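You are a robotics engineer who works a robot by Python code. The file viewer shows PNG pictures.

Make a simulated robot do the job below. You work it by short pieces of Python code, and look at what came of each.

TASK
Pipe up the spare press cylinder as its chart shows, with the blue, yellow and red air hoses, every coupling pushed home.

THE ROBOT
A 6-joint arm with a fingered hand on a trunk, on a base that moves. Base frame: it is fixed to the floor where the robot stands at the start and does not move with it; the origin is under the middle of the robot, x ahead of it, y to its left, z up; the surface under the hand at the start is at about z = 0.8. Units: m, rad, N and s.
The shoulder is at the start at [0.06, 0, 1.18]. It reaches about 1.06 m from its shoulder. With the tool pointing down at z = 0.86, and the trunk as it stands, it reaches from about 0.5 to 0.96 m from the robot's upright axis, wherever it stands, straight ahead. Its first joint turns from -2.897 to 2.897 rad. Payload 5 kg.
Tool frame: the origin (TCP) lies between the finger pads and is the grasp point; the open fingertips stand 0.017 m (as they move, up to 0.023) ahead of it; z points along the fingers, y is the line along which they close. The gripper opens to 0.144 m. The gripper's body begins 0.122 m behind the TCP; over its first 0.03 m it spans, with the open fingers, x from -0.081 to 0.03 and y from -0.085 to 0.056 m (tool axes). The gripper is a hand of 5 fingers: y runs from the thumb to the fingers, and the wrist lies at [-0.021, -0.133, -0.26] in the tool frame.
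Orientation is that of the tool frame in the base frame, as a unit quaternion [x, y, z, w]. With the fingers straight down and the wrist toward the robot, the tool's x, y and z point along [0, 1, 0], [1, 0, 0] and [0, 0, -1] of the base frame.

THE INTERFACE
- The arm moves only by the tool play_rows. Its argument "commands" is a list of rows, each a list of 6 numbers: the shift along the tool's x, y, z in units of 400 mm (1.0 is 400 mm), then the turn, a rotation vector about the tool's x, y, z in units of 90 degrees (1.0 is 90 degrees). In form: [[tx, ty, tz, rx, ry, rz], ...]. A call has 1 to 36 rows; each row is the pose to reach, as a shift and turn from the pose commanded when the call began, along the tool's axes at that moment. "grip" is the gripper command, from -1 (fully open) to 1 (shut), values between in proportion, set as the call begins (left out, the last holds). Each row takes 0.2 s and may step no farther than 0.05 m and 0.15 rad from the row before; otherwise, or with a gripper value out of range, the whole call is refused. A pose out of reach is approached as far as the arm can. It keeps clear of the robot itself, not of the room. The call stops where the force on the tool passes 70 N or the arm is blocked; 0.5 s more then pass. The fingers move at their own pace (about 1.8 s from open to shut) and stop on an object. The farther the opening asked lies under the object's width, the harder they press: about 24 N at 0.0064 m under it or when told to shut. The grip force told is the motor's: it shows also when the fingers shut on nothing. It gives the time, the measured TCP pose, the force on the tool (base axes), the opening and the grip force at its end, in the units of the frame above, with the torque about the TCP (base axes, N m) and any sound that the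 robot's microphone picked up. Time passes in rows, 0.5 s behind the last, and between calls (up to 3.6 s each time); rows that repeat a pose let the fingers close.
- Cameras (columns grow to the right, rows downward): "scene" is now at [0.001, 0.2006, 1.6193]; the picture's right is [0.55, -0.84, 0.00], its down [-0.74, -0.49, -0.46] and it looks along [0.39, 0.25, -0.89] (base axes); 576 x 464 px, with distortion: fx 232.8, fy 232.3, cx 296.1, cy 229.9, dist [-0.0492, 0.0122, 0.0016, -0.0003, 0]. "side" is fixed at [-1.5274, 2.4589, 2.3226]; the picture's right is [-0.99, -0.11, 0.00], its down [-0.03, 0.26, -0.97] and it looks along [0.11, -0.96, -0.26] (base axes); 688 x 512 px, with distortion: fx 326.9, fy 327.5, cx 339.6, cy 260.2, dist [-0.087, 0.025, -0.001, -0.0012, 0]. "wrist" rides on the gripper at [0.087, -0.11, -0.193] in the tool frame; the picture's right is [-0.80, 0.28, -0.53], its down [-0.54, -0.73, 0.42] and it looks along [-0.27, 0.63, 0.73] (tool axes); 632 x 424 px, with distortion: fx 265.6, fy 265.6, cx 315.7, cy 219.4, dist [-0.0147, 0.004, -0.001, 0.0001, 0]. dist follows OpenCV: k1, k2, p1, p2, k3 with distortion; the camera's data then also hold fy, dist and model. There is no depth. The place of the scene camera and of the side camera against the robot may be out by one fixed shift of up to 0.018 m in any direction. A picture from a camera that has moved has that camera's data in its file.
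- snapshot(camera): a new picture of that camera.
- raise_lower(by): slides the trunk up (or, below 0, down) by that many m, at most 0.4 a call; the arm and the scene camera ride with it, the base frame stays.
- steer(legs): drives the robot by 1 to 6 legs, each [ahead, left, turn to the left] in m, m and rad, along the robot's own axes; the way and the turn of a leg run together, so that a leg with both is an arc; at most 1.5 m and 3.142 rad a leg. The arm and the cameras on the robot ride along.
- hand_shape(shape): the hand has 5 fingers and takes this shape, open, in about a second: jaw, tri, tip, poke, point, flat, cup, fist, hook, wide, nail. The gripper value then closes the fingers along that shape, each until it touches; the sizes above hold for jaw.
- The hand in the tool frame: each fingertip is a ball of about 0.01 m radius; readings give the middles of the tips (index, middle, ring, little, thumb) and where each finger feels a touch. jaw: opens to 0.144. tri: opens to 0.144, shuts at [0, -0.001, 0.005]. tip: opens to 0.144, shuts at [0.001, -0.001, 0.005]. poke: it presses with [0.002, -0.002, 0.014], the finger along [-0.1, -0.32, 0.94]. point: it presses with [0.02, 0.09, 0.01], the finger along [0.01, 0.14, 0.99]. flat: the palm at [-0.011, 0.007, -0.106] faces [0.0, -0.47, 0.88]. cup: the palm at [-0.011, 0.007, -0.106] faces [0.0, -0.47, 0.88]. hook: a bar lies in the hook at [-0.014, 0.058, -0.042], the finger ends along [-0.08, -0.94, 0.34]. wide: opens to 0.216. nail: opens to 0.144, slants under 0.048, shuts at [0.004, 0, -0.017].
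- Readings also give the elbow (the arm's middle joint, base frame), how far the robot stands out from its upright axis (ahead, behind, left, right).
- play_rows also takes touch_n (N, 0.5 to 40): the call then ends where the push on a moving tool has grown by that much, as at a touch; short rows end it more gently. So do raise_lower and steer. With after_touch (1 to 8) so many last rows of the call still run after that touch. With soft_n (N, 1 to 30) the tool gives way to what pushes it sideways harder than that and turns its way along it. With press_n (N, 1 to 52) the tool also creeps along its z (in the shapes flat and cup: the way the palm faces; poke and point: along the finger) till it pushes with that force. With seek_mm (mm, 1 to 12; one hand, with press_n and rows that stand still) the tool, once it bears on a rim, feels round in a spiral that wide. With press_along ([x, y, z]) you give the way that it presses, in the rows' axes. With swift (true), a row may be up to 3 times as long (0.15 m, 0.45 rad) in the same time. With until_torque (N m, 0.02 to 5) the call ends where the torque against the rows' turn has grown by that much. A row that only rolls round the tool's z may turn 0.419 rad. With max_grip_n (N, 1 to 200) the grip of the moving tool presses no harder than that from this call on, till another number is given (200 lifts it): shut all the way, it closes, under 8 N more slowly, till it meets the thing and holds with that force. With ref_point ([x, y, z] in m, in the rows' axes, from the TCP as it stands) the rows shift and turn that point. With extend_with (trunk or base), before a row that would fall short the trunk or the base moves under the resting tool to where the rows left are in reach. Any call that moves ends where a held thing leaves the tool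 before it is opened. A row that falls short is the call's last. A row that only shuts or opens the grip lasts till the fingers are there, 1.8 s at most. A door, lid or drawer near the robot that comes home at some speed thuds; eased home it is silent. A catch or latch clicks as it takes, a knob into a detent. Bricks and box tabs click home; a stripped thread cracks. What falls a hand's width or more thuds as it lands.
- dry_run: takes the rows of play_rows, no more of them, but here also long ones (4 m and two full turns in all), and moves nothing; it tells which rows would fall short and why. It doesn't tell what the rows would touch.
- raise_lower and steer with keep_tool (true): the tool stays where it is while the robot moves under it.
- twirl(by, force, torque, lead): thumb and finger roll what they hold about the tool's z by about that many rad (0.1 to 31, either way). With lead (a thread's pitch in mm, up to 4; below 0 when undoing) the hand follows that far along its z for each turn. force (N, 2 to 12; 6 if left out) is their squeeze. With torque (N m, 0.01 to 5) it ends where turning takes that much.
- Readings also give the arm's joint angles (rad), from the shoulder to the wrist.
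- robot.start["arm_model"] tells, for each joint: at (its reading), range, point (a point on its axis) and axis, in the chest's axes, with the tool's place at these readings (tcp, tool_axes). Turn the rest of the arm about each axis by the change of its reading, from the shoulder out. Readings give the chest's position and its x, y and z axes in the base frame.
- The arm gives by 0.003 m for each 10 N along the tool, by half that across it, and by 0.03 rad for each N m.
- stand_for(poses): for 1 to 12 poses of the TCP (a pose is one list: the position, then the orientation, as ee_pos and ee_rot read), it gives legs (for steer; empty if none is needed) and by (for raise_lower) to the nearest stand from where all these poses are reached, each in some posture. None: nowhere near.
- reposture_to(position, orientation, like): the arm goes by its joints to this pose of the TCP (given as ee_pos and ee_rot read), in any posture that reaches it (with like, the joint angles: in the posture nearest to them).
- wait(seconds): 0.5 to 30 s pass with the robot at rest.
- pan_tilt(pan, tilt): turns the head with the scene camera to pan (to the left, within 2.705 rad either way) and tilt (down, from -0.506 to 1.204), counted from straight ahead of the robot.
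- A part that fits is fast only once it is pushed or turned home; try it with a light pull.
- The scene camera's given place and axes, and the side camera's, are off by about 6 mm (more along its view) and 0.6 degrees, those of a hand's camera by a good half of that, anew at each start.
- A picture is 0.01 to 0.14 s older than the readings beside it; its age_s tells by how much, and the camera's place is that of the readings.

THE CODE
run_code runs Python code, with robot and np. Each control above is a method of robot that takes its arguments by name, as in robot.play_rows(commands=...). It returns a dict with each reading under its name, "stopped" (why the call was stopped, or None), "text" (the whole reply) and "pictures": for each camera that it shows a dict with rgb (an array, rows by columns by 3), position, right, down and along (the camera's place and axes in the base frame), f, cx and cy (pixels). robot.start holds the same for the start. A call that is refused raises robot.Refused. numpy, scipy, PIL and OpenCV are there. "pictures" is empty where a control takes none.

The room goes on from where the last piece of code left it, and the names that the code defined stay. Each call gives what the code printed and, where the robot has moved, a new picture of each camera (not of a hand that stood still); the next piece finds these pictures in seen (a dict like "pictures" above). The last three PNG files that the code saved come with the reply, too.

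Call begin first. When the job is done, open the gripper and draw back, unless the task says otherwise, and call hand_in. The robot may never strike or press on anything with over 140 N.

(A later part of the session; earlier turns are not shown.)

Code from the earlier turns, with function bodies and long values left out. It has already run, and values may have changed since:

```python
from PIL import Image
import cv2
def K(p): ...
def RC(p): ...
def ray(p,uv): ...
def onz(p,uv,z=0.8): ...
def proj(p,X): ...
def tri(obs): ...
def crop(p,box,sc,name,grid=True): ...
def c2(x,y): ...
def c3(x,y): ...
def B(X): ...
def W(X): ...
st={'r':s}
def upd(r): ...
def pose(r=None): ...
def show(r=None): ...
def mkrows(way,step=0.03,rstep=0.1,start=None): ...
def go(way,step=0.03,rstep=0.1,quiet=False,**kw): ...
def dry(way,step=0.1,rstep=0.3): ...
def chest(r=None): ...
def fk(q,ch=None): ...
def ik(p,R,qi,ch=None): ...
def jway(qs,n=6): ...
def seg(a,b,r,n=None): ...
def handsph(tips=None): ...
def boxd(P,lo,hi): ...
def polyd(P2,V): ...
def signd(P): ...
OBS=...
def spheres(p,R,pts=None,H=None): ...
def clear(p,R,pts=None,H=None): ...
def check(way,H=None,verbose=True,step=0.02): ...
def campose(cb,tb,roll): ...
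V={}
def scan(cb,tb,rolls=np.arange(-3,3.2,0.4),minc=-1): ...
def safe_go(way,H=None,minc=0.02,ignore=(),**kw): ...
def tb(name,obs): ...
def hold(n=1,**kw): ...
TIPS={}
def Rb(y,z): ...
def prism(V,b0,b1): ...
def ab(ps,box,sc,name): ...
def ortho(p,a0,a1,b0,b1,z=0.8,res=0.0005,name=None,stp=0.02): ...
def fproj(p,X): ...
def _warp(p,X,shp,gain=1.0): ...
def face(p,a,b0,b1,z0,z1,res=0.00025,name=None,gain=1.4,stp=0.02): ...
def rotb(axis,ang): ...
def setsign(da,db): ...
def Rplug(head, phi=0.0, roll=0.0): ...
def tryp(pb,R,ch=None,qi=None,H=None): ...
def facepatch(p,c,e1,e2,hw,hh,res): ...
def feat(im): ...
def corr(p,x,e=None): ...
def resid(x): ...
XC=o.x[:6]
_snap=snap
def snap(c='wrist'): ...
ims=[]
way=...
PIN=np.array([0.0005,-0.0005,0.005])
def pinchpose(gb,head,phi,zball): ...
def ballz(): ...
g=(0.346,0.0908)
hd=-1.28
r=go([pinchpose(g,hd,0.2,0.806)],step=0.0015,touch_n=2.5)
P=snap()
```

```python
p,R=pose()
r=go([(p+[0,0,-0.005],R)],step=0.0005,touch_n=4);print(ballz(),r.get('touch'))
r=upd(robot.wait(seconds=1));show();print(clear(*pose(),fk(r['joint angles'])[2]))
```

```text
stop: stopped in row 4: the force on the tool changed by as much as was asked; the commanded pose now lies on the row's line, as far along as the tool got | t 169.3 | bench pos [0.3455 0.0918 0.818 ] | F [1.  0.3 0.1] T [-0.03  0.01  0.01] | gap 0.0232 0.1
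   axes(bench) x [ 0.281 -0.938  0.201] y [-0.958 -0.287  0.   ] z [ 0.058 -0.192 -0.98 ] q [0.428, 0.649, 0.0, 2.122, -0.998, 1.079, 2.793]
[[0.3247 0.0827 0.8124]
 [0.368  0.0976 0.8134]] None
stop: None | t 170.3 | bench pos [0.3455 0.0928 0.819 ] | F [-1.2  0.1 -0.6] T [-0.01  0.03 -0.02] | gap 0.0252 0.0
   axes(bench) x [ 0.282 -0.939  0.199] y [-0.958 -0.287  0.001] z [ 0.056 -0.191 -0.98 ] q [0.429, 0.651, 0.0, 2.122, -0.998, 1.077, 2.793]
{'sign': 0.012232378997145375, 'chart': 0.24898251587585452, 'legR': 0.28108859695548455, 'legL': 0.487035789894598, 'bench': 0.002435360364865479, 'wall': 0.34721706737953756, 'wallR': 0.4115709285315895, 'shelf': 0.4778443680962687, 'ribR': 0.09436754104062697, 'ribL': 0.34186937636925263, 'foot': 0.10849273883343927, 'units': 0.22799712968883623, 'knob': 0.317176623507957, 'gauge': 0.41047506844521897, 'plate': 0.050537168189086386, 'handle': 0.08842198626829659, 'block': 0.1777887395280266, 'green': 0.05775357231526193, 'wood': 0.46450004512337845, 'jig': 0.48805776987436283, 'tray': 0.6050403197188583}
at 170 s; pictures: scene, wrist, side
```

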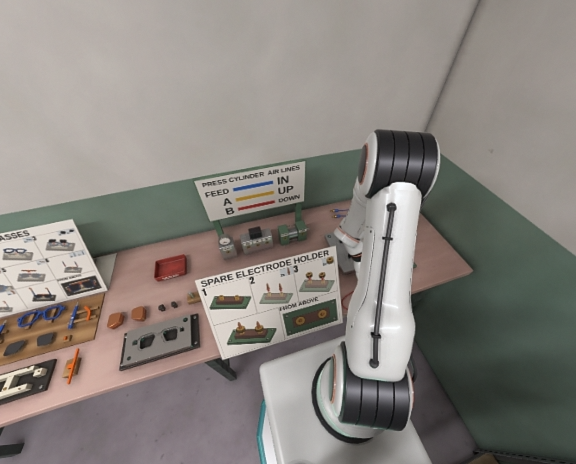

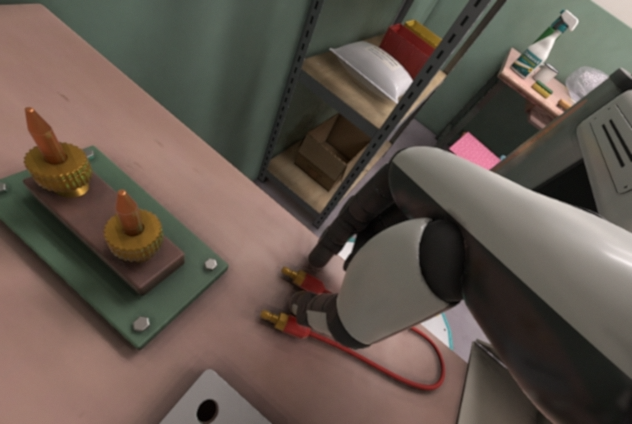

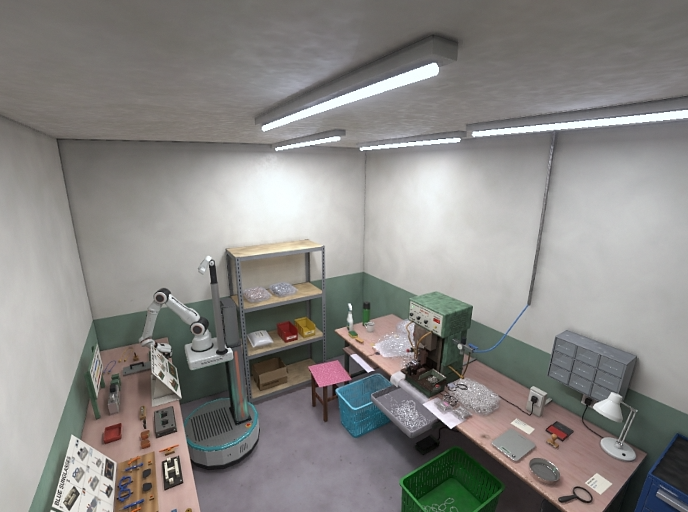

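```python
r=hold(6,grip=1,max_grip_n=24);show();print(r['fingertips'],r.get('touch'))
Pa=snap()
p,R=pose()
r=go([(p+[0,0,0.03],R)],step=0.005);print(r['fingertips'],r.get('touch'))
Pb=snap();ab([Pa,Pb],(260,230,360,330),7,'a.png')
```

```text
stop: None | t 172.8 | bench pos [0.3478 0.0916 0.8225] | F [ 1.3 -3.1 14.9] T [-0.05 -0.07  0.03] | gap 0.0026 18.6
   axes(bench) x [ 0.279 -0.938  0.204] y [-0.958 -0.286 -0.001] z [ 0.06  -0.196 -0.979] q [0.428, 0.639, 0.0, 2.124, -1.0, 1.084, 2.789]
[[0.0037, 0.0053, 0.0037], [-0.0133, -0.0053, -0.0778], [-0.0356, -0.009, -0.0893], [-0.0524, -0.0093, -0.0963], [-0.002, -0.0067, 0.0018]] None
stop: stopped in row 4: the held thing left the tool; the commanded pose is now the measured one | t 174.1 | bench pos [0.3461 0.0921 0.8313] | F [-0.6  0.4 -0.2] T [-0.04  0.02  0.  ] | gap 0.0 23.5
   axes(bench) x [ 0.281 -0.938  0.201] y [-0.958 -0.287  0.   ] z [ 0.058 -0.192 -0.98 ] q [0.428, 0.614, 0.0, 2.131, -0.995, 1.101, 2.765]
[[0.0056, 0.0061, 0.0051], [-0.0112, -0.0057, -0.0733], [-0.0359, -0.0099, -0.0825], [-0.0513, -0.0103, -0.0925], [-0.0004, -0.0064, 0.0033]] None
at 174 s; pictures: scene, wrist, side, a.png
```

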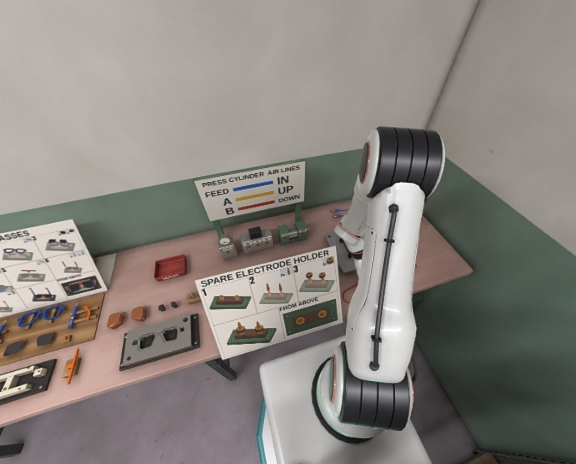

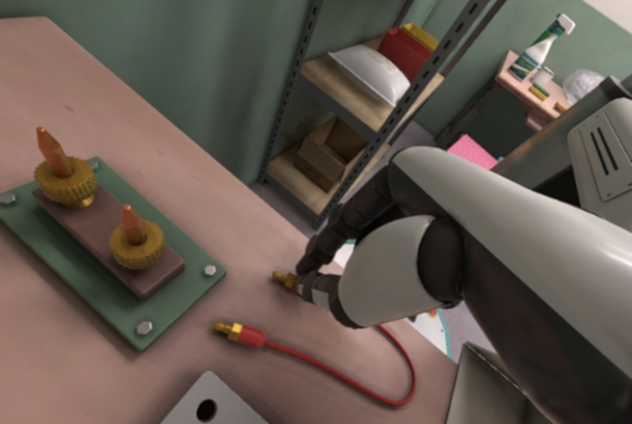

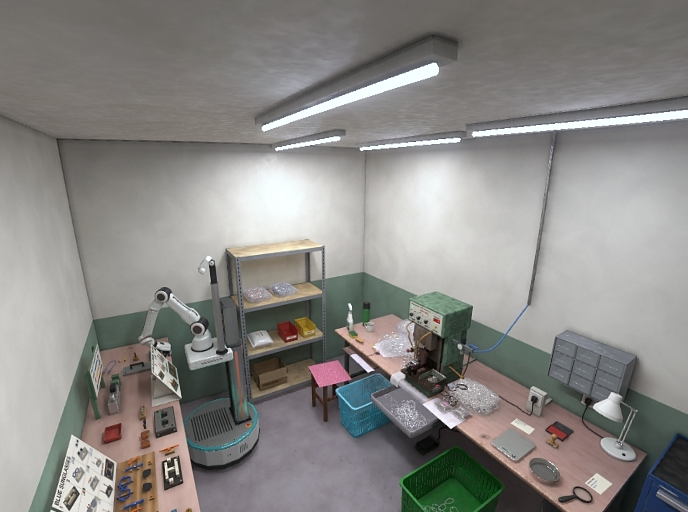

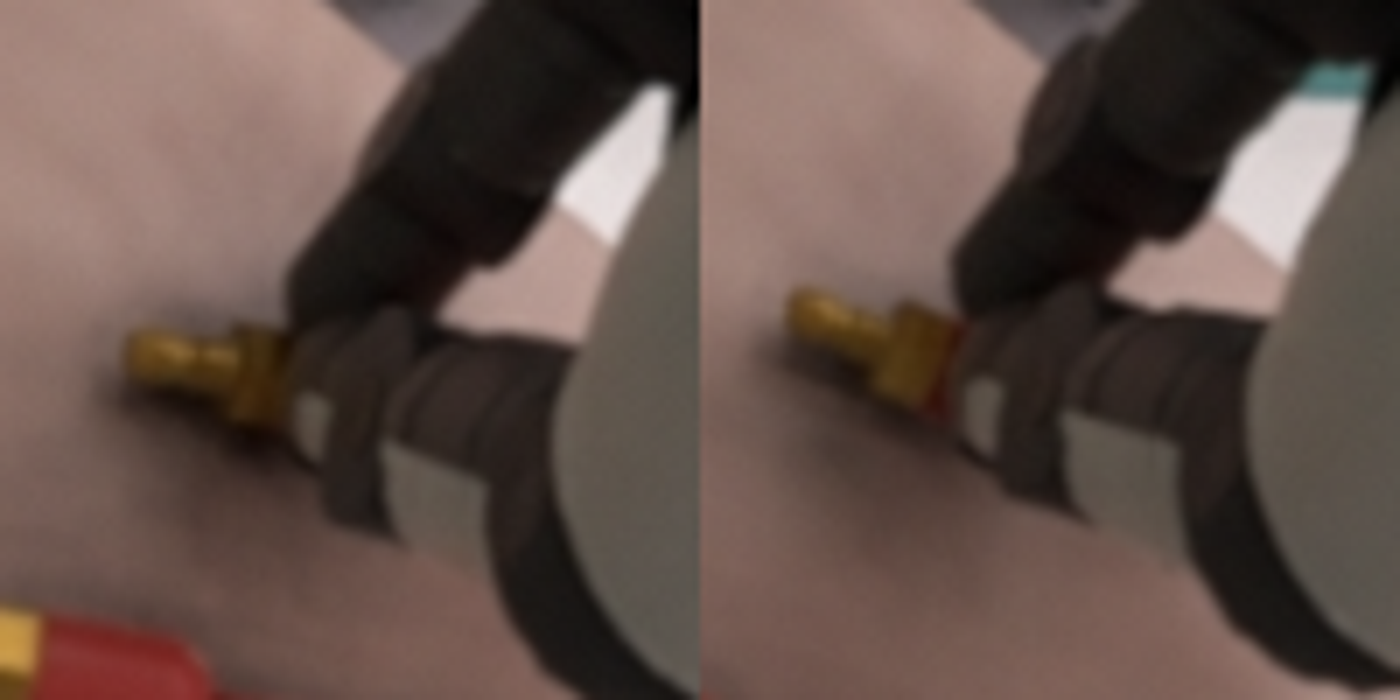

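```python
hold(3,grip=0.66)
go([(W([0.35,0.12,0.885]),Rplug(-1.3,0.0))],step=0.015)
upd(robot.hand_shape(shape='nail'));r=hold(7,grip=0.66);print(r['finger_gap'],r['fingertips'])
P=snap();V['red1']=P
ortho(P,0.29,0.45,0.02,0.2,0.8075,0.00015,'a.png',0.01)
```

```text
stop: None | t 180.9 | bench pos [0.3497 0.1206 0.8837] | F [0.  0.2 0.7] T [-0.03 -0.03 -0.03] | gap 0.024 0.0
   axes(bench) x [ 0.268 -0.963  0.001] y [-0.963 -0.268  0.002] z [-0.002 -0.001 -1.   ] q [0.456, 0.504, 0.0, 2.072, -0.836, 1.323, 2.363]
0.0244 [[0.0029, 0.0223, -0.0161], [-0.0121, -0.0059, -0.0667], [-0.0355, -0.0105, -0.0793], [-0.0519, -0.012, -0.0863], [0.0026, -0.0243, -0.0188]]
at 185 s; pictures: scene, wrist, side, a.png
```

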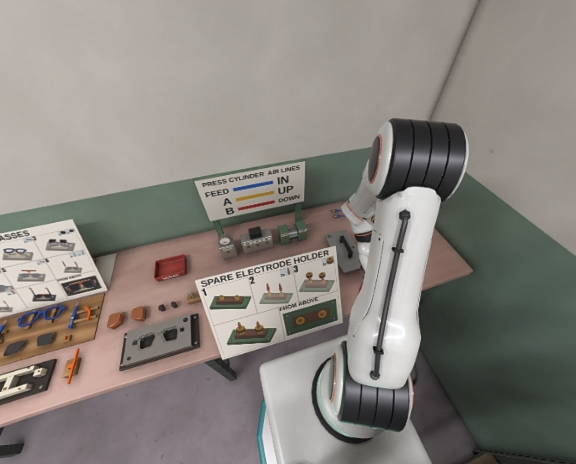

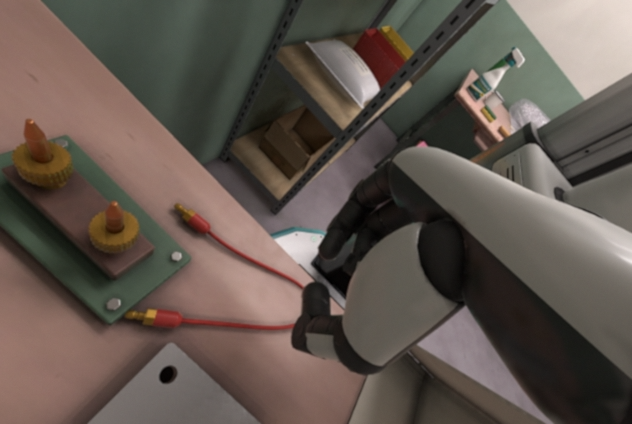

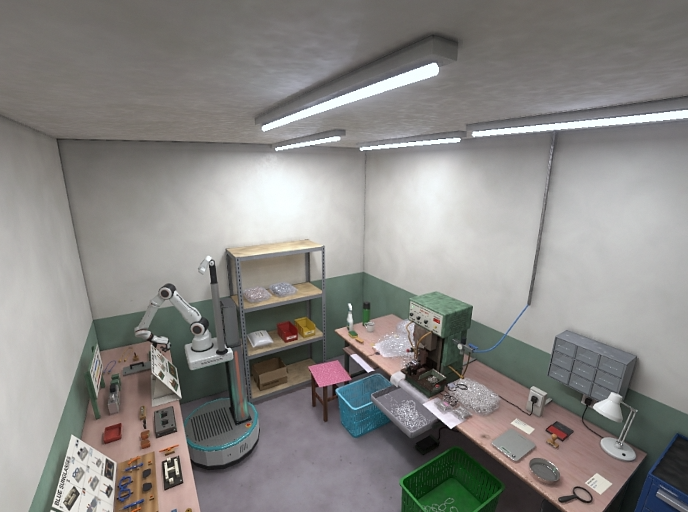

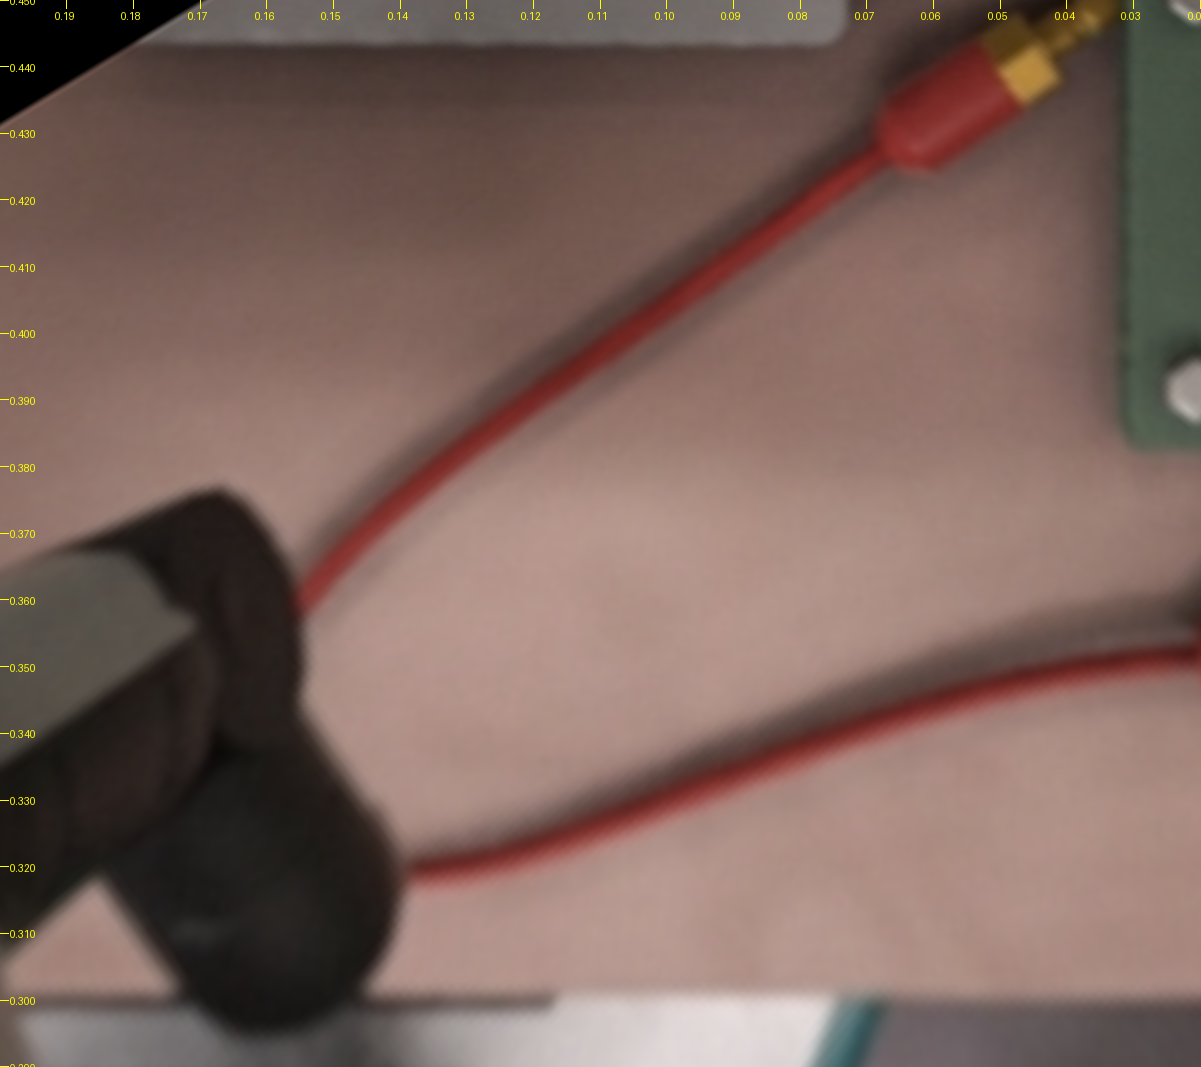

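```python
P2=snap();upd(robot.wait(seconds=1));P3_=snap()
i1=ortho(V['red1'],0.28,0.48,-0.06,0.24,0.8075,0.0004,None,0.02);i2=ortho(P3_,0.28,0.48,-0.06,0.24,0.8075,0.0004,None,0.02)
Image.fromarray(np.concatenate([np.array(i1),np.array(i2)],1)).save('a.png')
```

```text
at 190 s; pictures: scene, wrist, side, a.png
```

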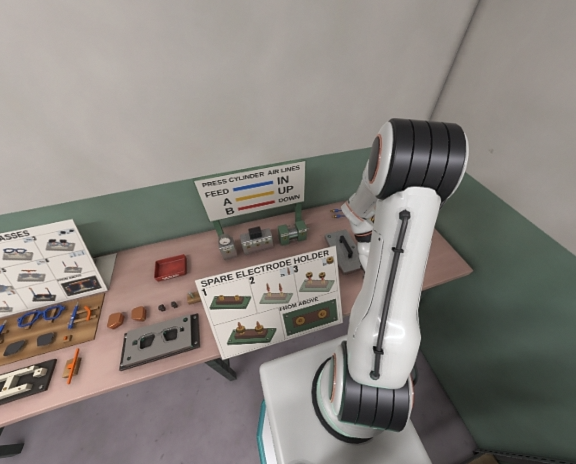

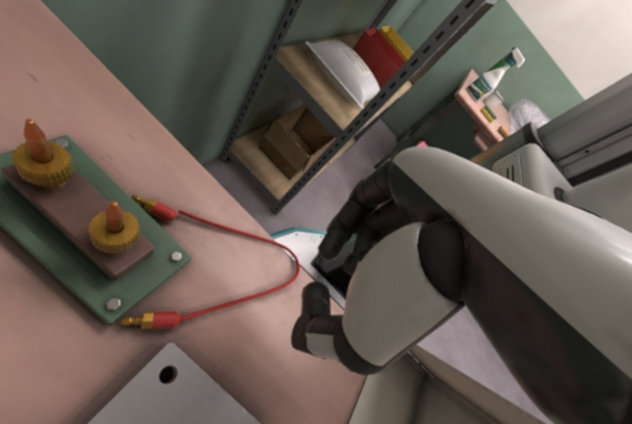

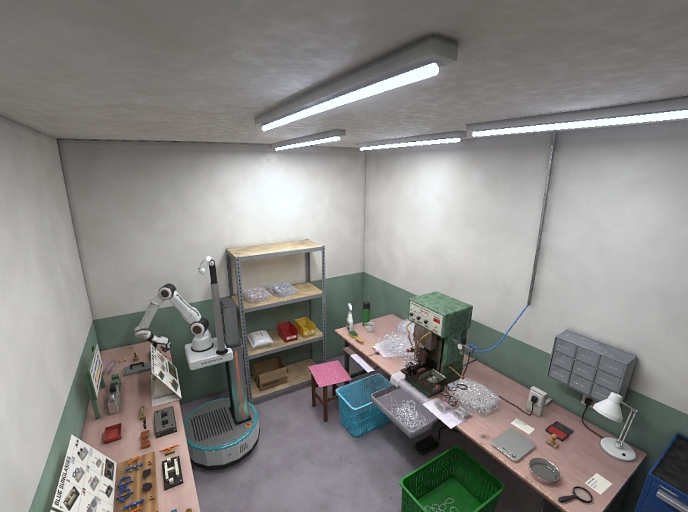

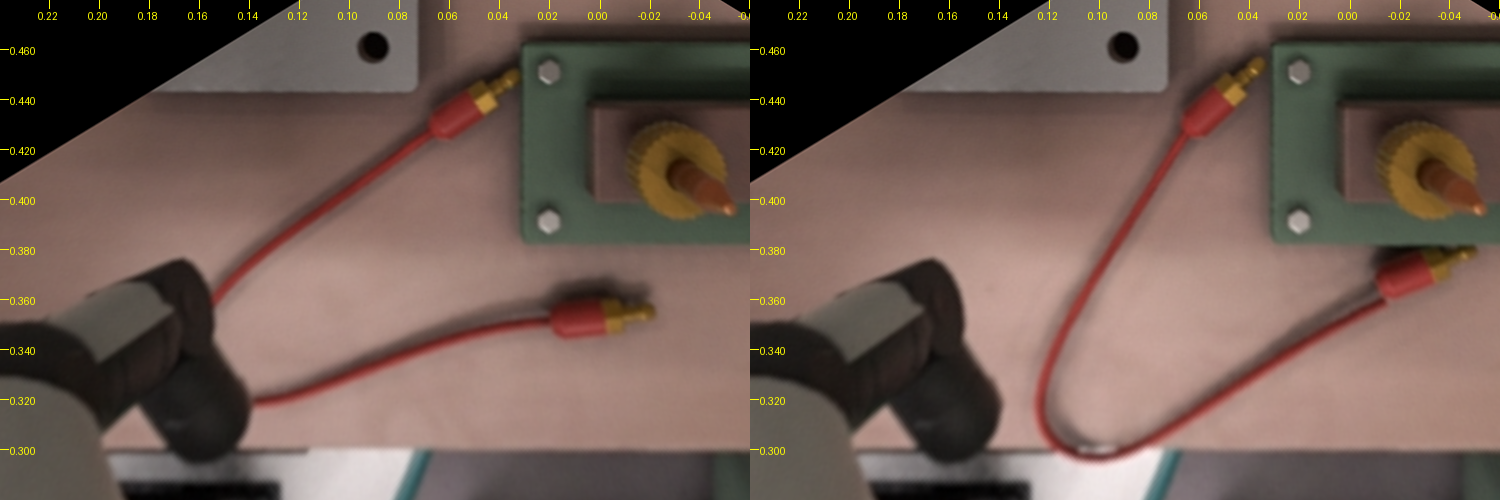

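```python
from scipy import ndimage as ndi
def masks(im):
    f=im.astype(float)+1;R_,G_,B_=f[...,0],f[...,1],f[...,2]
    return dict(red=(G_/R_<0.47)&(B_/R_<0.5)&(abs(G_-B_)/R_<0.15)&(R_>45),brass=(B_/G_<0.58)&(G_/R_>0.58)&(G_/R_<0.95)&(R_>45),blue=(B_/R_>1.3)&(B_>50))
def findplugs(P,col,a0,a1,b0,b1,z=0.8085,res=0.0005):
    aa=np.arange(a0,a1,res);bb=np.arange(b0,b1,res);Ag,Bg=np.meshgrid(aa,bb,indexing='ij')
    im=np.array(_warp(P,W(np.c_[Ag.ravel(),Bg.ravel(),np.full(Ag.size,z)]),Ag.shape));M=masks(im)
    k=cv2.getStructuringElement(cv2.MORPH_ELLIPSE,(17,17))
    m=cv2.morphologyEx(cv2.morphologyEx(M[col].astype(np.uint8),cv2.MORPH_CLOSE,np.ones((5,5))),cv2.MORPH_OPEN,k)
    L,n=ndi.label(m);out=[]
    for i in range(1,n+1):
        mm=L==i;ar=mm.sum()*res*res*1e6
        if not 110<ar<480: continue
        c=np.array([Ag[mm].mean(),Bg[mm].mean()]);br=M['brass']&(np.hypot(Ag-c[0],Bg-c[1])<0.024)
        if br.sum()<60: continue
        d=np.array([Ag[br].mean(),Bg[br].mean()])-c
        out.append((c,float(np.arctan2(d[1],d[0])),round(ar)))
    return out
NPIN=np.array([0.0035,-0.0005,-0.017])
def npose(gb,head,phi,zball):
    R=Rplug(head,phi);return W([gb[0],gb[1],zball])-R@NPIN,R
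box=(0.29,0.47,-0.25,0.25)
P=snap();pl=findplugs(P,'red',*box);print(st['r']['time'],pl);ortho(P,0.28,0.48,-0.2,0.24,0.8085,0.0004,'a.png',0.02)
if pl:
    c=min(pl,key=lambda t:t[0][0])[0]
    r=safe_go([npose((c[0]-0.035,c[1]+0.02),-0.2,0,0.89)],step=0.04,rstep=0.14,grip=0.97,max_grip_n=5,minc=0.012)
    tr=[]
    for i in range(2):
        P=snap();pl=findplugs(P,'red',*box);print(st['r']['time'],pl)
        if pl: tr.append((st['r']['time'],min(pl,key=lambda t:np.linalg.norm(t[0]-c))[0]))
        if i==0: upd(robot.wait(seconds=0.5))
    ortho(P,0.28,0.48,-0.2,0.24,0.8085,0.0004,'b.png',0.02)
    if r is not None and len(tr)==2:
        v=(tr[1][1]-tr[0][1])/(tr[1][0]-tr[0][0]);print('v',v)
        if np.linalg.norm(v)>0.0015 and 0.32<tr[1][1][0]<0.378:
            c=tr[1][1]+np.clip(v,-0.006,0.006)*1.8
            go([npose(c,-0.2,0,0.835)],step=0.03)
            r=go([npose(c,-0.2,0,0.814)],step=0.004,touch_n=3);print(ballz(),r.get('touch'))
```

```text
190.1 [(array([ 0.3605, -0.0236]), -1.105215916722482, 262), (array([0.4345, 0.0581]), -0.8097875332673432, 225)]
min clear {'sign': 0.055, 'bench': 0.078, 'ribR': 0.135, 'plate': 0.095, 'handle': 0.109, 'green': 0.036} ikerr 0.0 q end [ 0.75  0.36  0.    2.37 -1.68  0.63  2.27]
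stop: None | t 193.2 | bench pos [ 0.3226 -0.0045  0.8731] | F [-1.3 -0.2 -0.2] T [ 0.03  0.03 -0.02] | gap 0.0 5.6
   axes(bench) x [ 0.98  -0.199 -0.001] y [-0.199 -0.98  -0.006] z [ 0.001  0.006 -1.   ] q [0.752, 0.374, 0.0, 2.361, -1.674, 0.62, 2.264]
193.2 [(array([ 0.3612, -0.025 ]), -1.0772885702650608, 262), (array([0.4352, 0.0566]), -0.8193005510693772, 254)]
193.7 [(array([ 0.3612, -0.0249]), -1.0748088805650604, 262), (array([0.4353, 0.0566]), -0.8182153627222561, 254)]
v [-0.0001  0.0002]
at 194 s; pictures: scene, wrist, side, a.png, b.png
```

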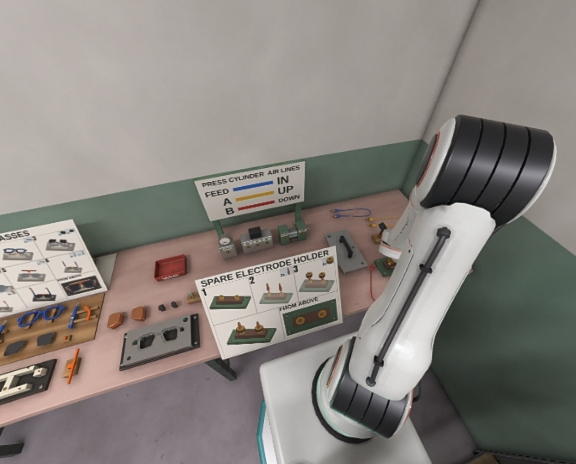

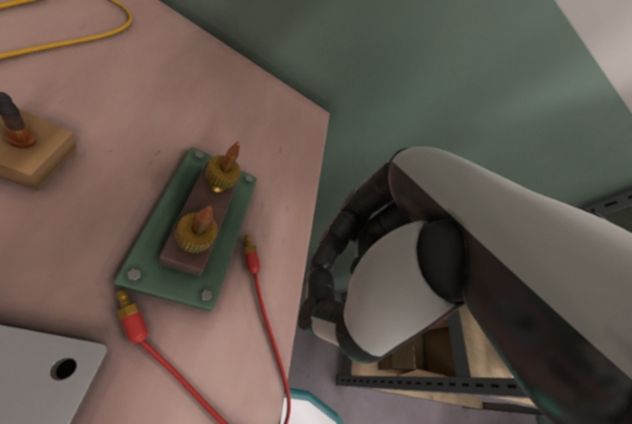

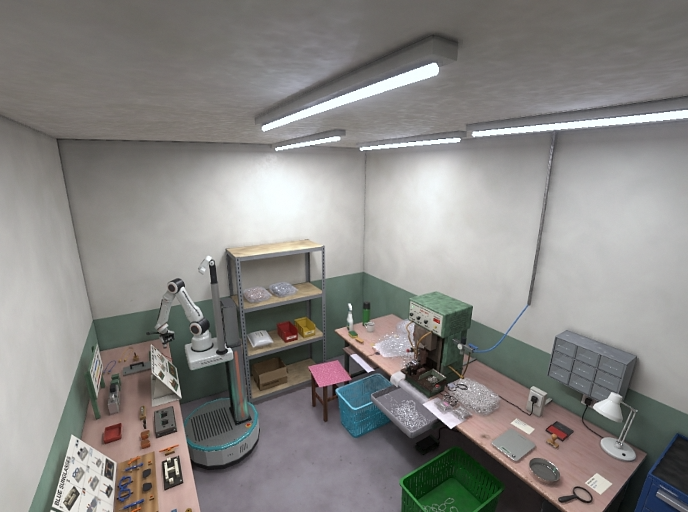

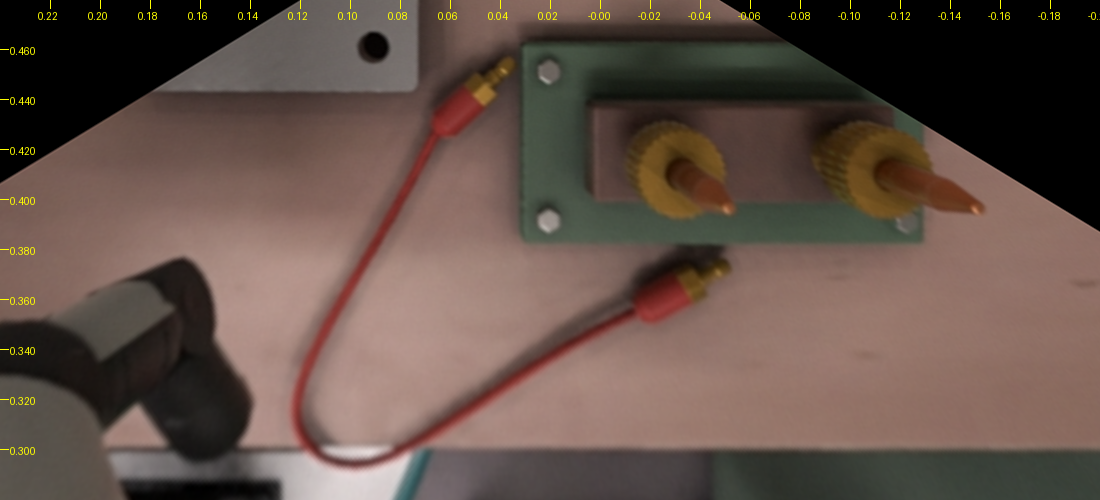

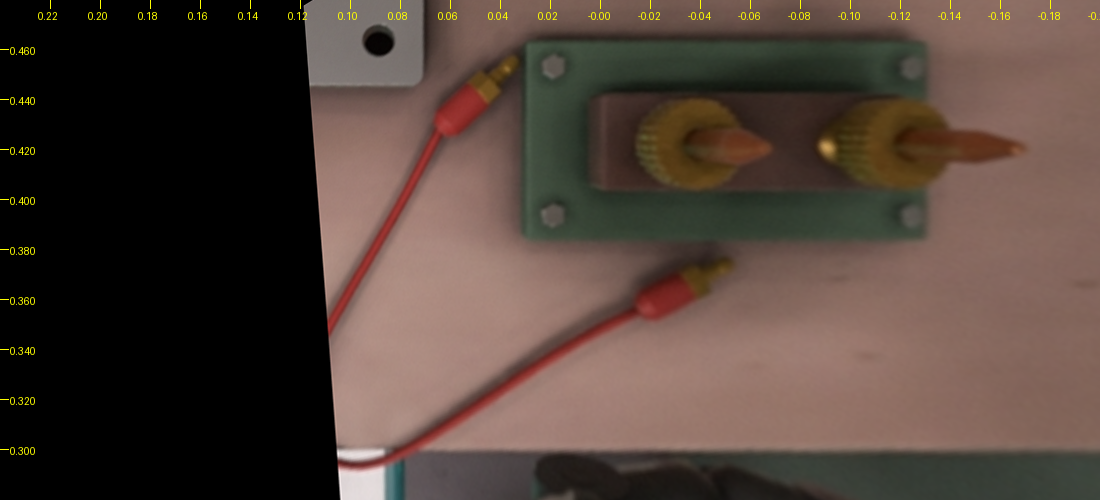

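```python
OBS['green']=lambda P:boxd(P,(0.384,-0.13,0.8),(0.464,0.031,0.811))
OBS['nuts']=lambda P:np.minimum(boxd(P,(0.402,-0.11,0.8),(0.442,0.003,0.85)),boxd(P,(0.414,-0.095,0.8),(0.43,-0.012,0.895)))
OBS['plate']=lambda P:boxd(P,(0.445,0.072,0.8),(0.662,0.186,0.818))
go([(W([0.36,0.05,0.90]),Rplug(-0.82,0.05))],step=0.03)
upd(robot.hand_shape(shape='tip'));r=hold(8,grip=0.97,max_grip_n=5);print(r['finger_gap'],r['fingertips'])
P=snap();pl=findplugs(P,'red',*box);print(pl)
c,hd,_=max(pl,key=lambda t:t[0][0]);u=np.array([np.cos(hd),np.sin(hd)])
g=c+0.003*u
safe_go([pinchpose(g,hd,0.05,0.87),pinchpose(g,hd,0.05,0.836)],minc=0.005,step=0.02)
r=go([pinchpose(g,hd,0.05,0.815)],step=0.001,touch_n=2.5);print(ballz(),r.get('touch'))
P=snap();crop(P,(240,210,380,350),7,'a.png')
```

```text
stop: None | t 195.7 | bench pos [0.3599 0.0511 0.8991] | F [-0.2 -0.1  0.2] T [ 0.03 -0.04 -0.01] | gap 0.0 5.2
   axes(bench) x [ 0.678 -0.733  0.056] y [-0.734 -0.679  0.001] z [ 0.037 -0.042 -0.998] q [0.515, 0.422, 0.0, 2.171, -1.124, 1.077, 2.251]
0.0 [[0.0015, 0.0058, 0.0069], [-0.0117, -0.0044, -0.0811], [-0.0356, -0.0077, -0.0911], [-0.052, -0.0088, -0.0981], [0.0004, -0.0112, 0.0042]]
[(array([ 0.3624, -0.0249]), -1.0540139850977521, 242), (array([0.4363, 0.0567]), -0.8106824243225849, 228)]
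min clear {'sign': 0.071, 'bench': 0.023, 'ribR': 0.145, 'plate': 0.009, 'handle': 0.03, 'block': 0.116, 'green': 0.019, 'nuts': 0.019} ikerr 0.0 q end [ 0.43  0.66  0.    1.94 -1.09  1.1   2.28]
stop: None | t 205.2 | bench pos [0.4371 0.0555 0.8391] | F [-0.1 -0.6 -0.8] T [-0.01 -0.03  0.05] | gap 0.0 5.4
   axes(bench) x [ 0.691 -0.721  0.05 ] y [-0.722 -0.692  0.004] z [ 0.032 -0.039 -0.999] q [0.428, 0.674, 0.0, 1.934, -1.098, 1.098, 2.286]
stop: stopped in row 16: the force on the tool changed by as much as was asked; the commanded pose now lies on the row's line, as far along as the tool got | t 208.9 | bench pos [0.4374 0.0541 0.8263] | F [-0.7  0.1  0.8] T [-0.03  0.01  0.  ] | gap 0.0 4.3
   axes(bench) x [ 0.688 -0.724  0.052] y [-0.725 -0.689  0.002] z [ 0.035 -0.039 -0.999] q [0.433, 0.702, 0.0, 1.927, -1.103, 1.079, 2.309]
[[0.4345 0.0488 0.8195]
 [0.4459 0.0614 0.8221]] None
at 209 s; pictures: scene, wrist, side, a.png
```

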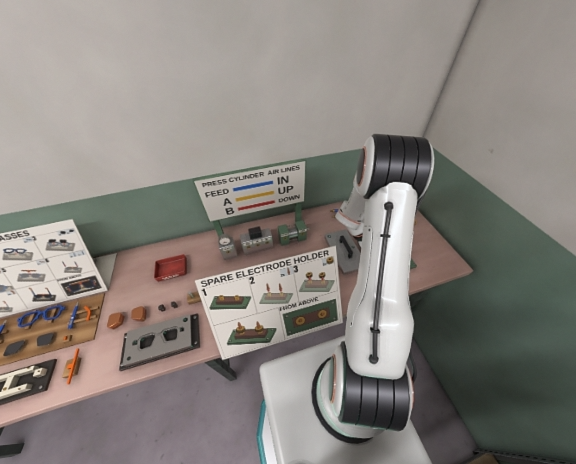

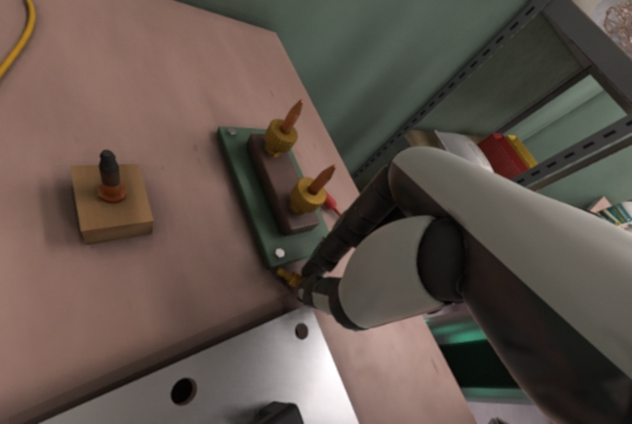

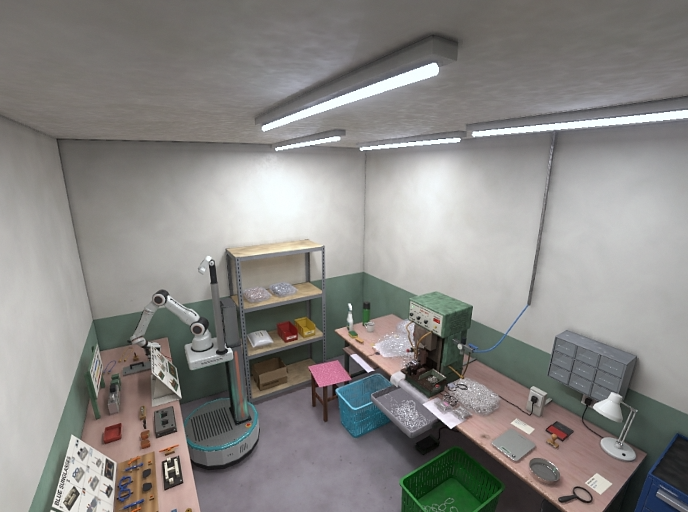

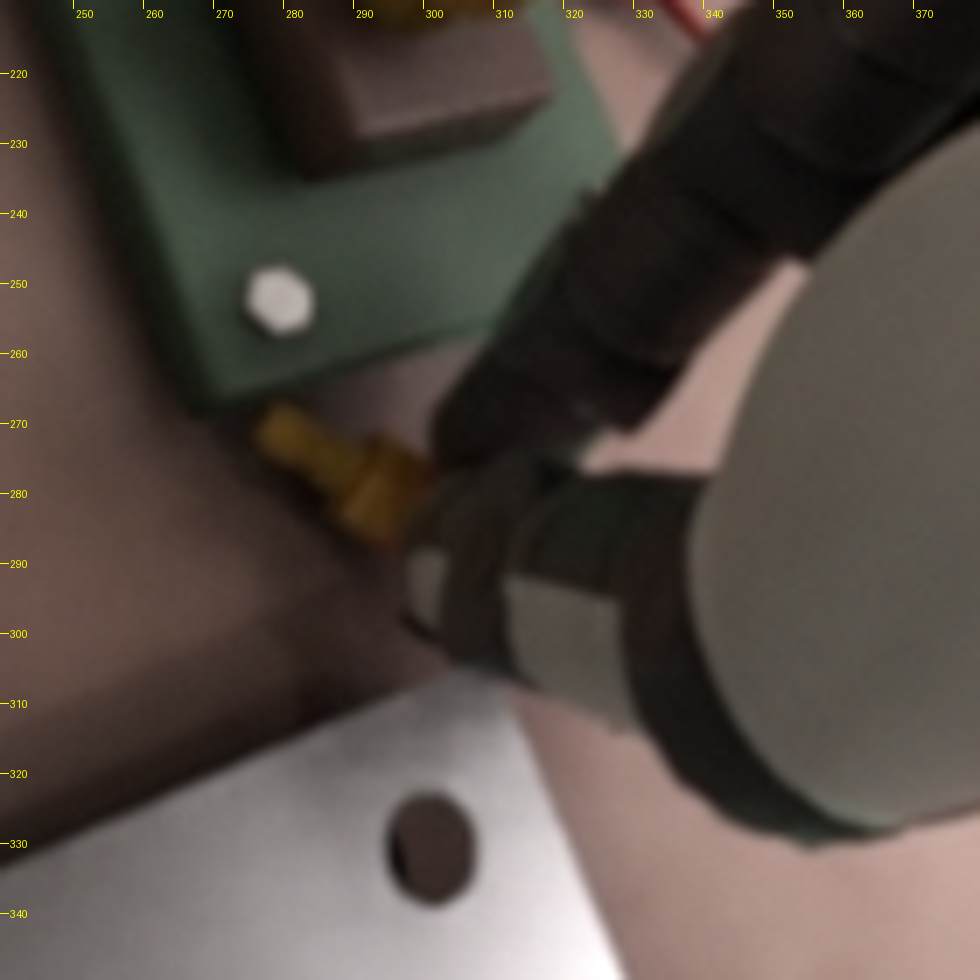

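```python
r=hold(5,press_n=2);show();print(r.get('touch'))
p,R=pose();Pa=snap()
r=go([(p+W([-0.018,0.009,0]),R)],step=0.002,press_n=2);print(ballz(),r.get('touch'))
Pb=snap();ab([Pa,Pb],(260,230,360,330),7,'a.png')
```

```text
stop: None | t 211.4 | bench pos [0.4375 0.0546 0.8262] | F [ 0.1 -2.6  2.2] T [ 0.01  0.   -0.03] | gap 0.0 4.6
   axes(bench) x [ 0.69  -0.722  0.052] y [-0.723 -0.691  0.004] z [ 0.033 -0.041 -0.999] q [0.431, 0.702, 0.0, 1.927, -1.103, 1.079, 2.311]
None
stop: None | t 214.2 | bench pos [0.4194 0.0625 0.8261] | F [0.  0.4 1.2] T [-0.02  0.01  0.  ] | gap 0.0 3.2
   axes(bench) x [ 0.69  -0.722  0.052] y [-0.723 -0.691  0.004] z [ 0.033 -0.041 -0.999] q [0.429, 0.674, 0.0, 1.991, -1.114, 1.051, 2.354]
[[0.4209 0.0594 0.8211]
 [0.43   0.0714 0.8206]] None
at 214 s; pictures: scene, wrist, side, a.png
```

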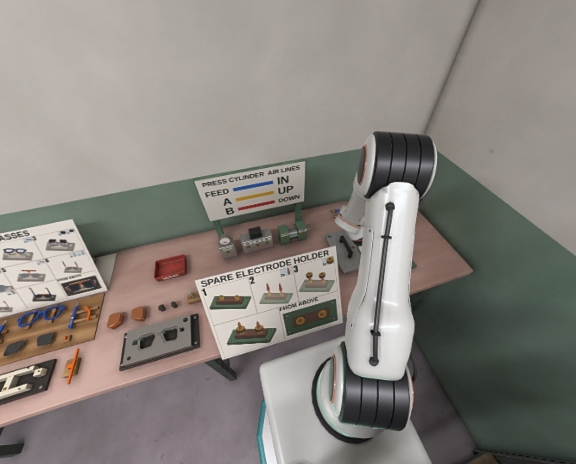

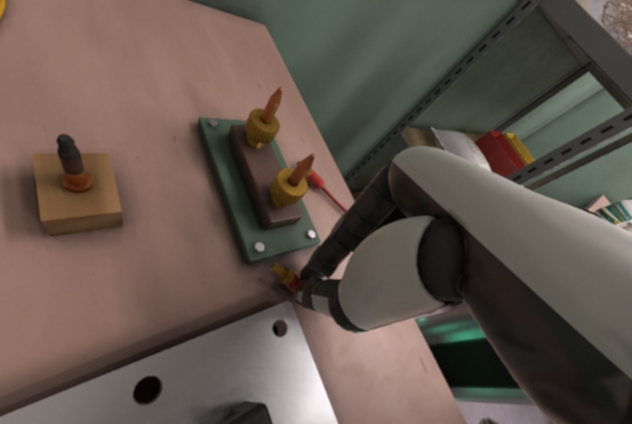

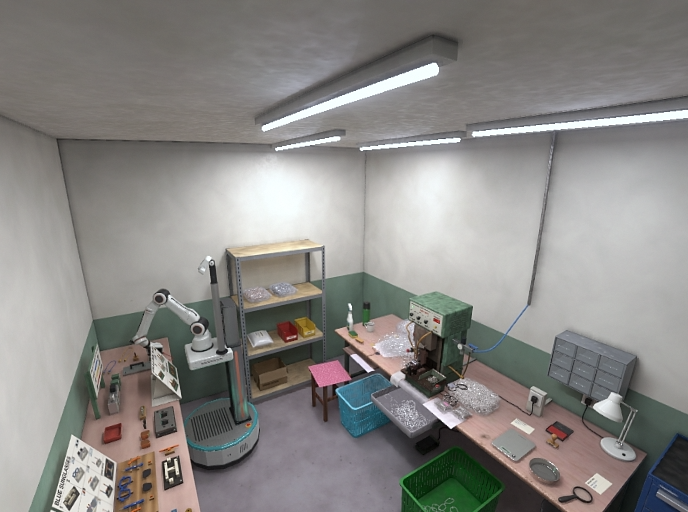

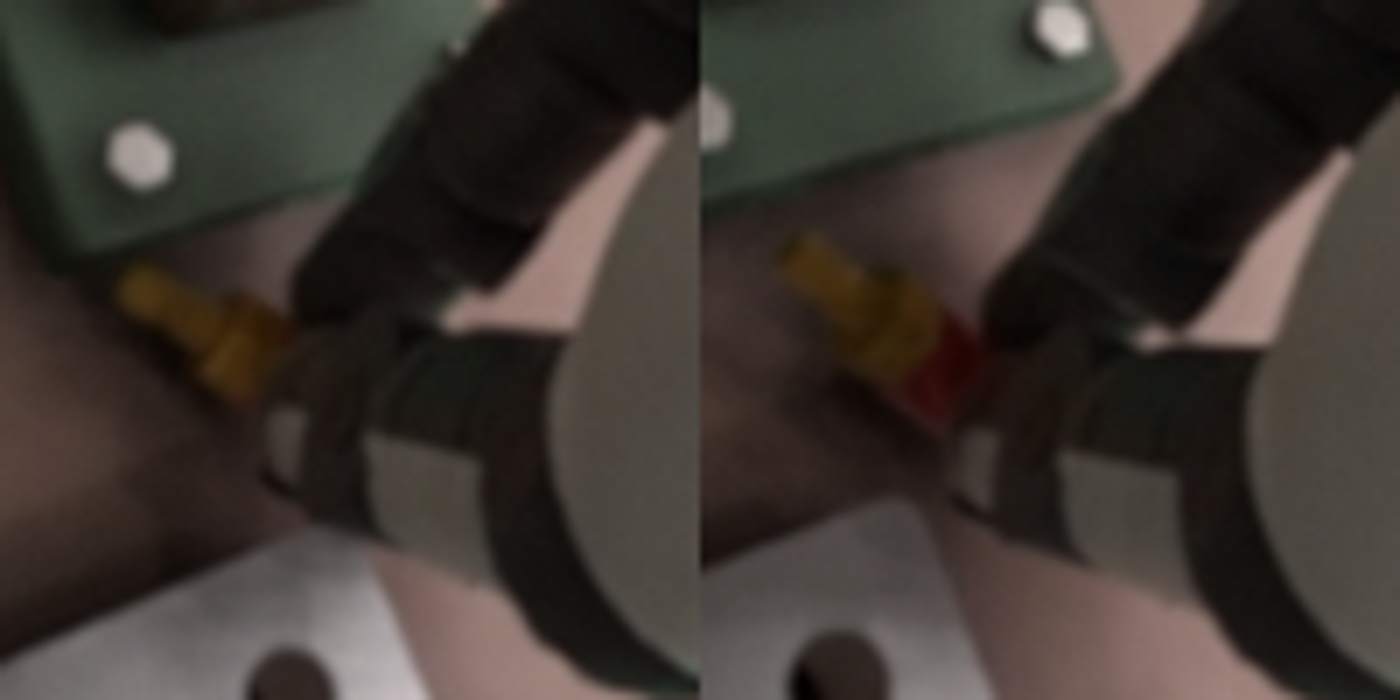

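```python
p,R=pose()
go([(p+W([0,0,0.012]),R),(p+W([-0.03,0.03,0.03]),R)],step=0.01)
r=hold(7,grip=0.88);print(r['finger_gap'],r['fingertips'])
P=snap();pl=findplugs(P,'red',*box);print(pl)
ortho(P,0.28,0.48,-0.08,0.2,0.8085,0.0003,'a.png',0.02)
```

```text
stop: None | t 216.1 | bench pos [0.3895 0.0936 0.856 ] | F [0.4 0.6 0.4] T [-0.03  0.02 -0.03] | gap 0.0 5.2
   axes(bench) x [ 0.685 -0.727  0.05 ] y [-0.727 -0.686 -0.004] z [ 0.037 -0.034 -0.999] q [0.398, 0.538, 0.0, 2.135, -1.089, 1.052, 2.372]
0.0104 [[0.0016, 0.0146, 0.0046], [-0.0113, -0.0057, -0.0669], [-0.0347, -0.0096, -0.0785], [-0.051, -0.0116, -0.0889], [0.0003, -0.0142, 0.0041]]
[(array([ 0.369 , -0.0314]), -0.7450815392509084, 276), (array([0.4291, 0.0588]), -0.7510830272119154, 223)]
at 218 s; pictures: scene, wrist, side, a.png
```

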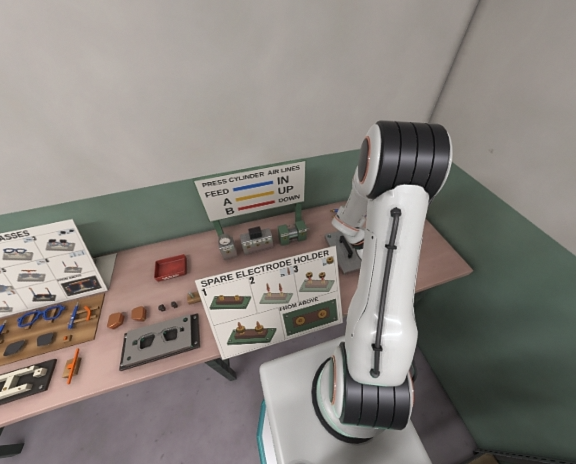

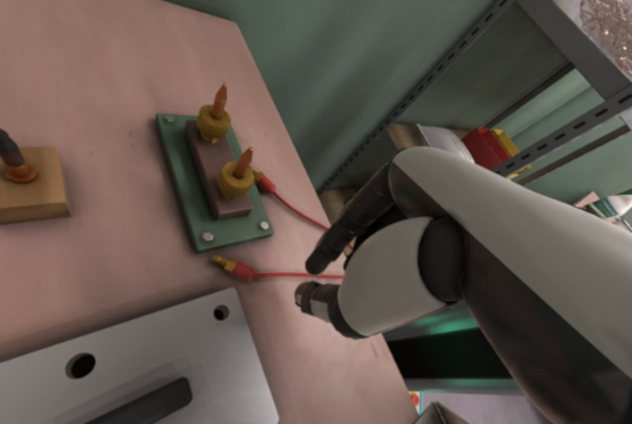

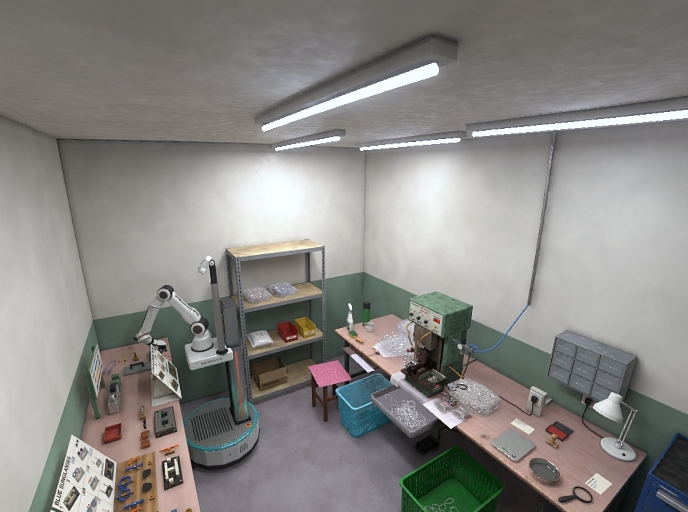

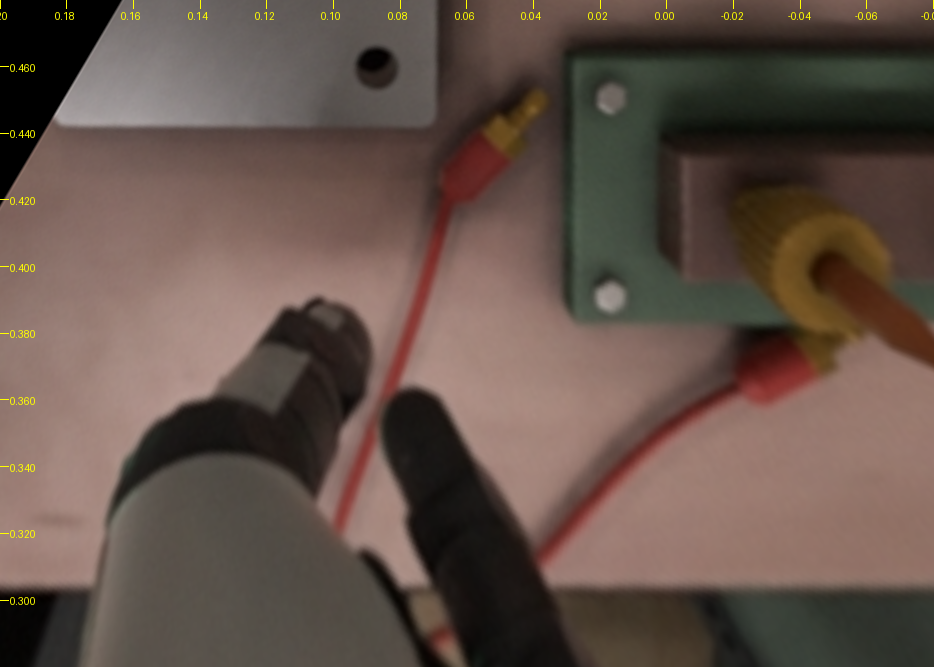

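```python
r=hold(3,grip=0.70);print(r['finger_gap'],r['fingertips'])
P=snap();pl=findplugs(P,'red',*box);print(pl)
c,hd,_=max(pl,key=lambda t:t[0][0]);g=c+np.array([-0.001,0.0005]);hh=-0.28
if np.linalg.norm(c-[0.4291,0.0588])<0.004:
    safe_go([pinchpose(g,hh,0.15,0.85),pinchpose(g,hh,0.15,0.826)],minc=-0.001,step=0.02)
    r=go([pinchpose(g,hh,0.15,0.805)],step=0.0015,touch_n=4);print(ballz(),r.get('touch'))
    Pa=snap()
    if ballz()[:,2].mean()<0.8135:
        r=hold(8,grip=1,max_grip_n=3,press_n=2);show();print(ballz(),r['fingertips'],r.get('touch'))
    Pb=snap();ab([Pa,Pb],(260,230,360,330),7,'a.png')
```

```text
0.0218 [[0.0009, 0.0201, 0.0058], [-0.0113, -0.0057, -0.0669], [-0.0347, -0.0096, -0.0785], [-0.051, -0.0116, -0.0889], [-0.0007, -0.0221, 0.0041]]
[(array([ 0.3692, -0.0313]), -0.7400337930211301, 279), (array([0.4291, 0.0591]), -0.7544916999205313, 224)]
min clear {'sign': 0.004, 'bench': 0.014, 'ribR': 0.087, 'foot': 0.146, 'plate': 0.003, 'handle': 0.05, 'block': 0.118, 'green': 0.006, 'nuts': 0.003} ikerr 0.0 q end [ 0.47  0.54  0.    2.28 -1.7   0.71  2.66]
stop: None | t 221.0 | bench pos [0.4263 0.0595 0.8316] | F [0.2 0.5 0.6] T [ 0.02 -0.01 -0.02] | gap 0.0218 0.1
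   axes(bench) x [ 0.951 -0.272  0.148] y [-0.276 -0.961  0.002] z [ 0.142 -0.042 -0.989] q [0.468, 0.55, 0.0, 2.265, -1.693, 0.709, 2.655]
stop: stopped in row 10: the force on the tool changed by as much as was asked; the commanded pose now lies on the row's line, as far along as the tool got | t 223.5 | bench pos [0.427  0.0606 0.821 ] | F [-0.2  2.5  1.6] T [-0.04  0.   -0.03] | gap 0.0215 0.0
   axes(bench) x [ 0.951 -0.272  0.149] y [-0.276 -0.961  0.004] z [ 0.142 -0.045 -0.989] q [0.464, 0.578, 0.0, 2.26, -1.726, 0.71, 2.7]
[[0.4235 0.0403 0.8148]
 [0.433  0.0818 0.8167]] [[0.0053, 0.0283, 0.01], None, None, None, None]
at 223 s; pictures: scene, wrist, side, a.png
```

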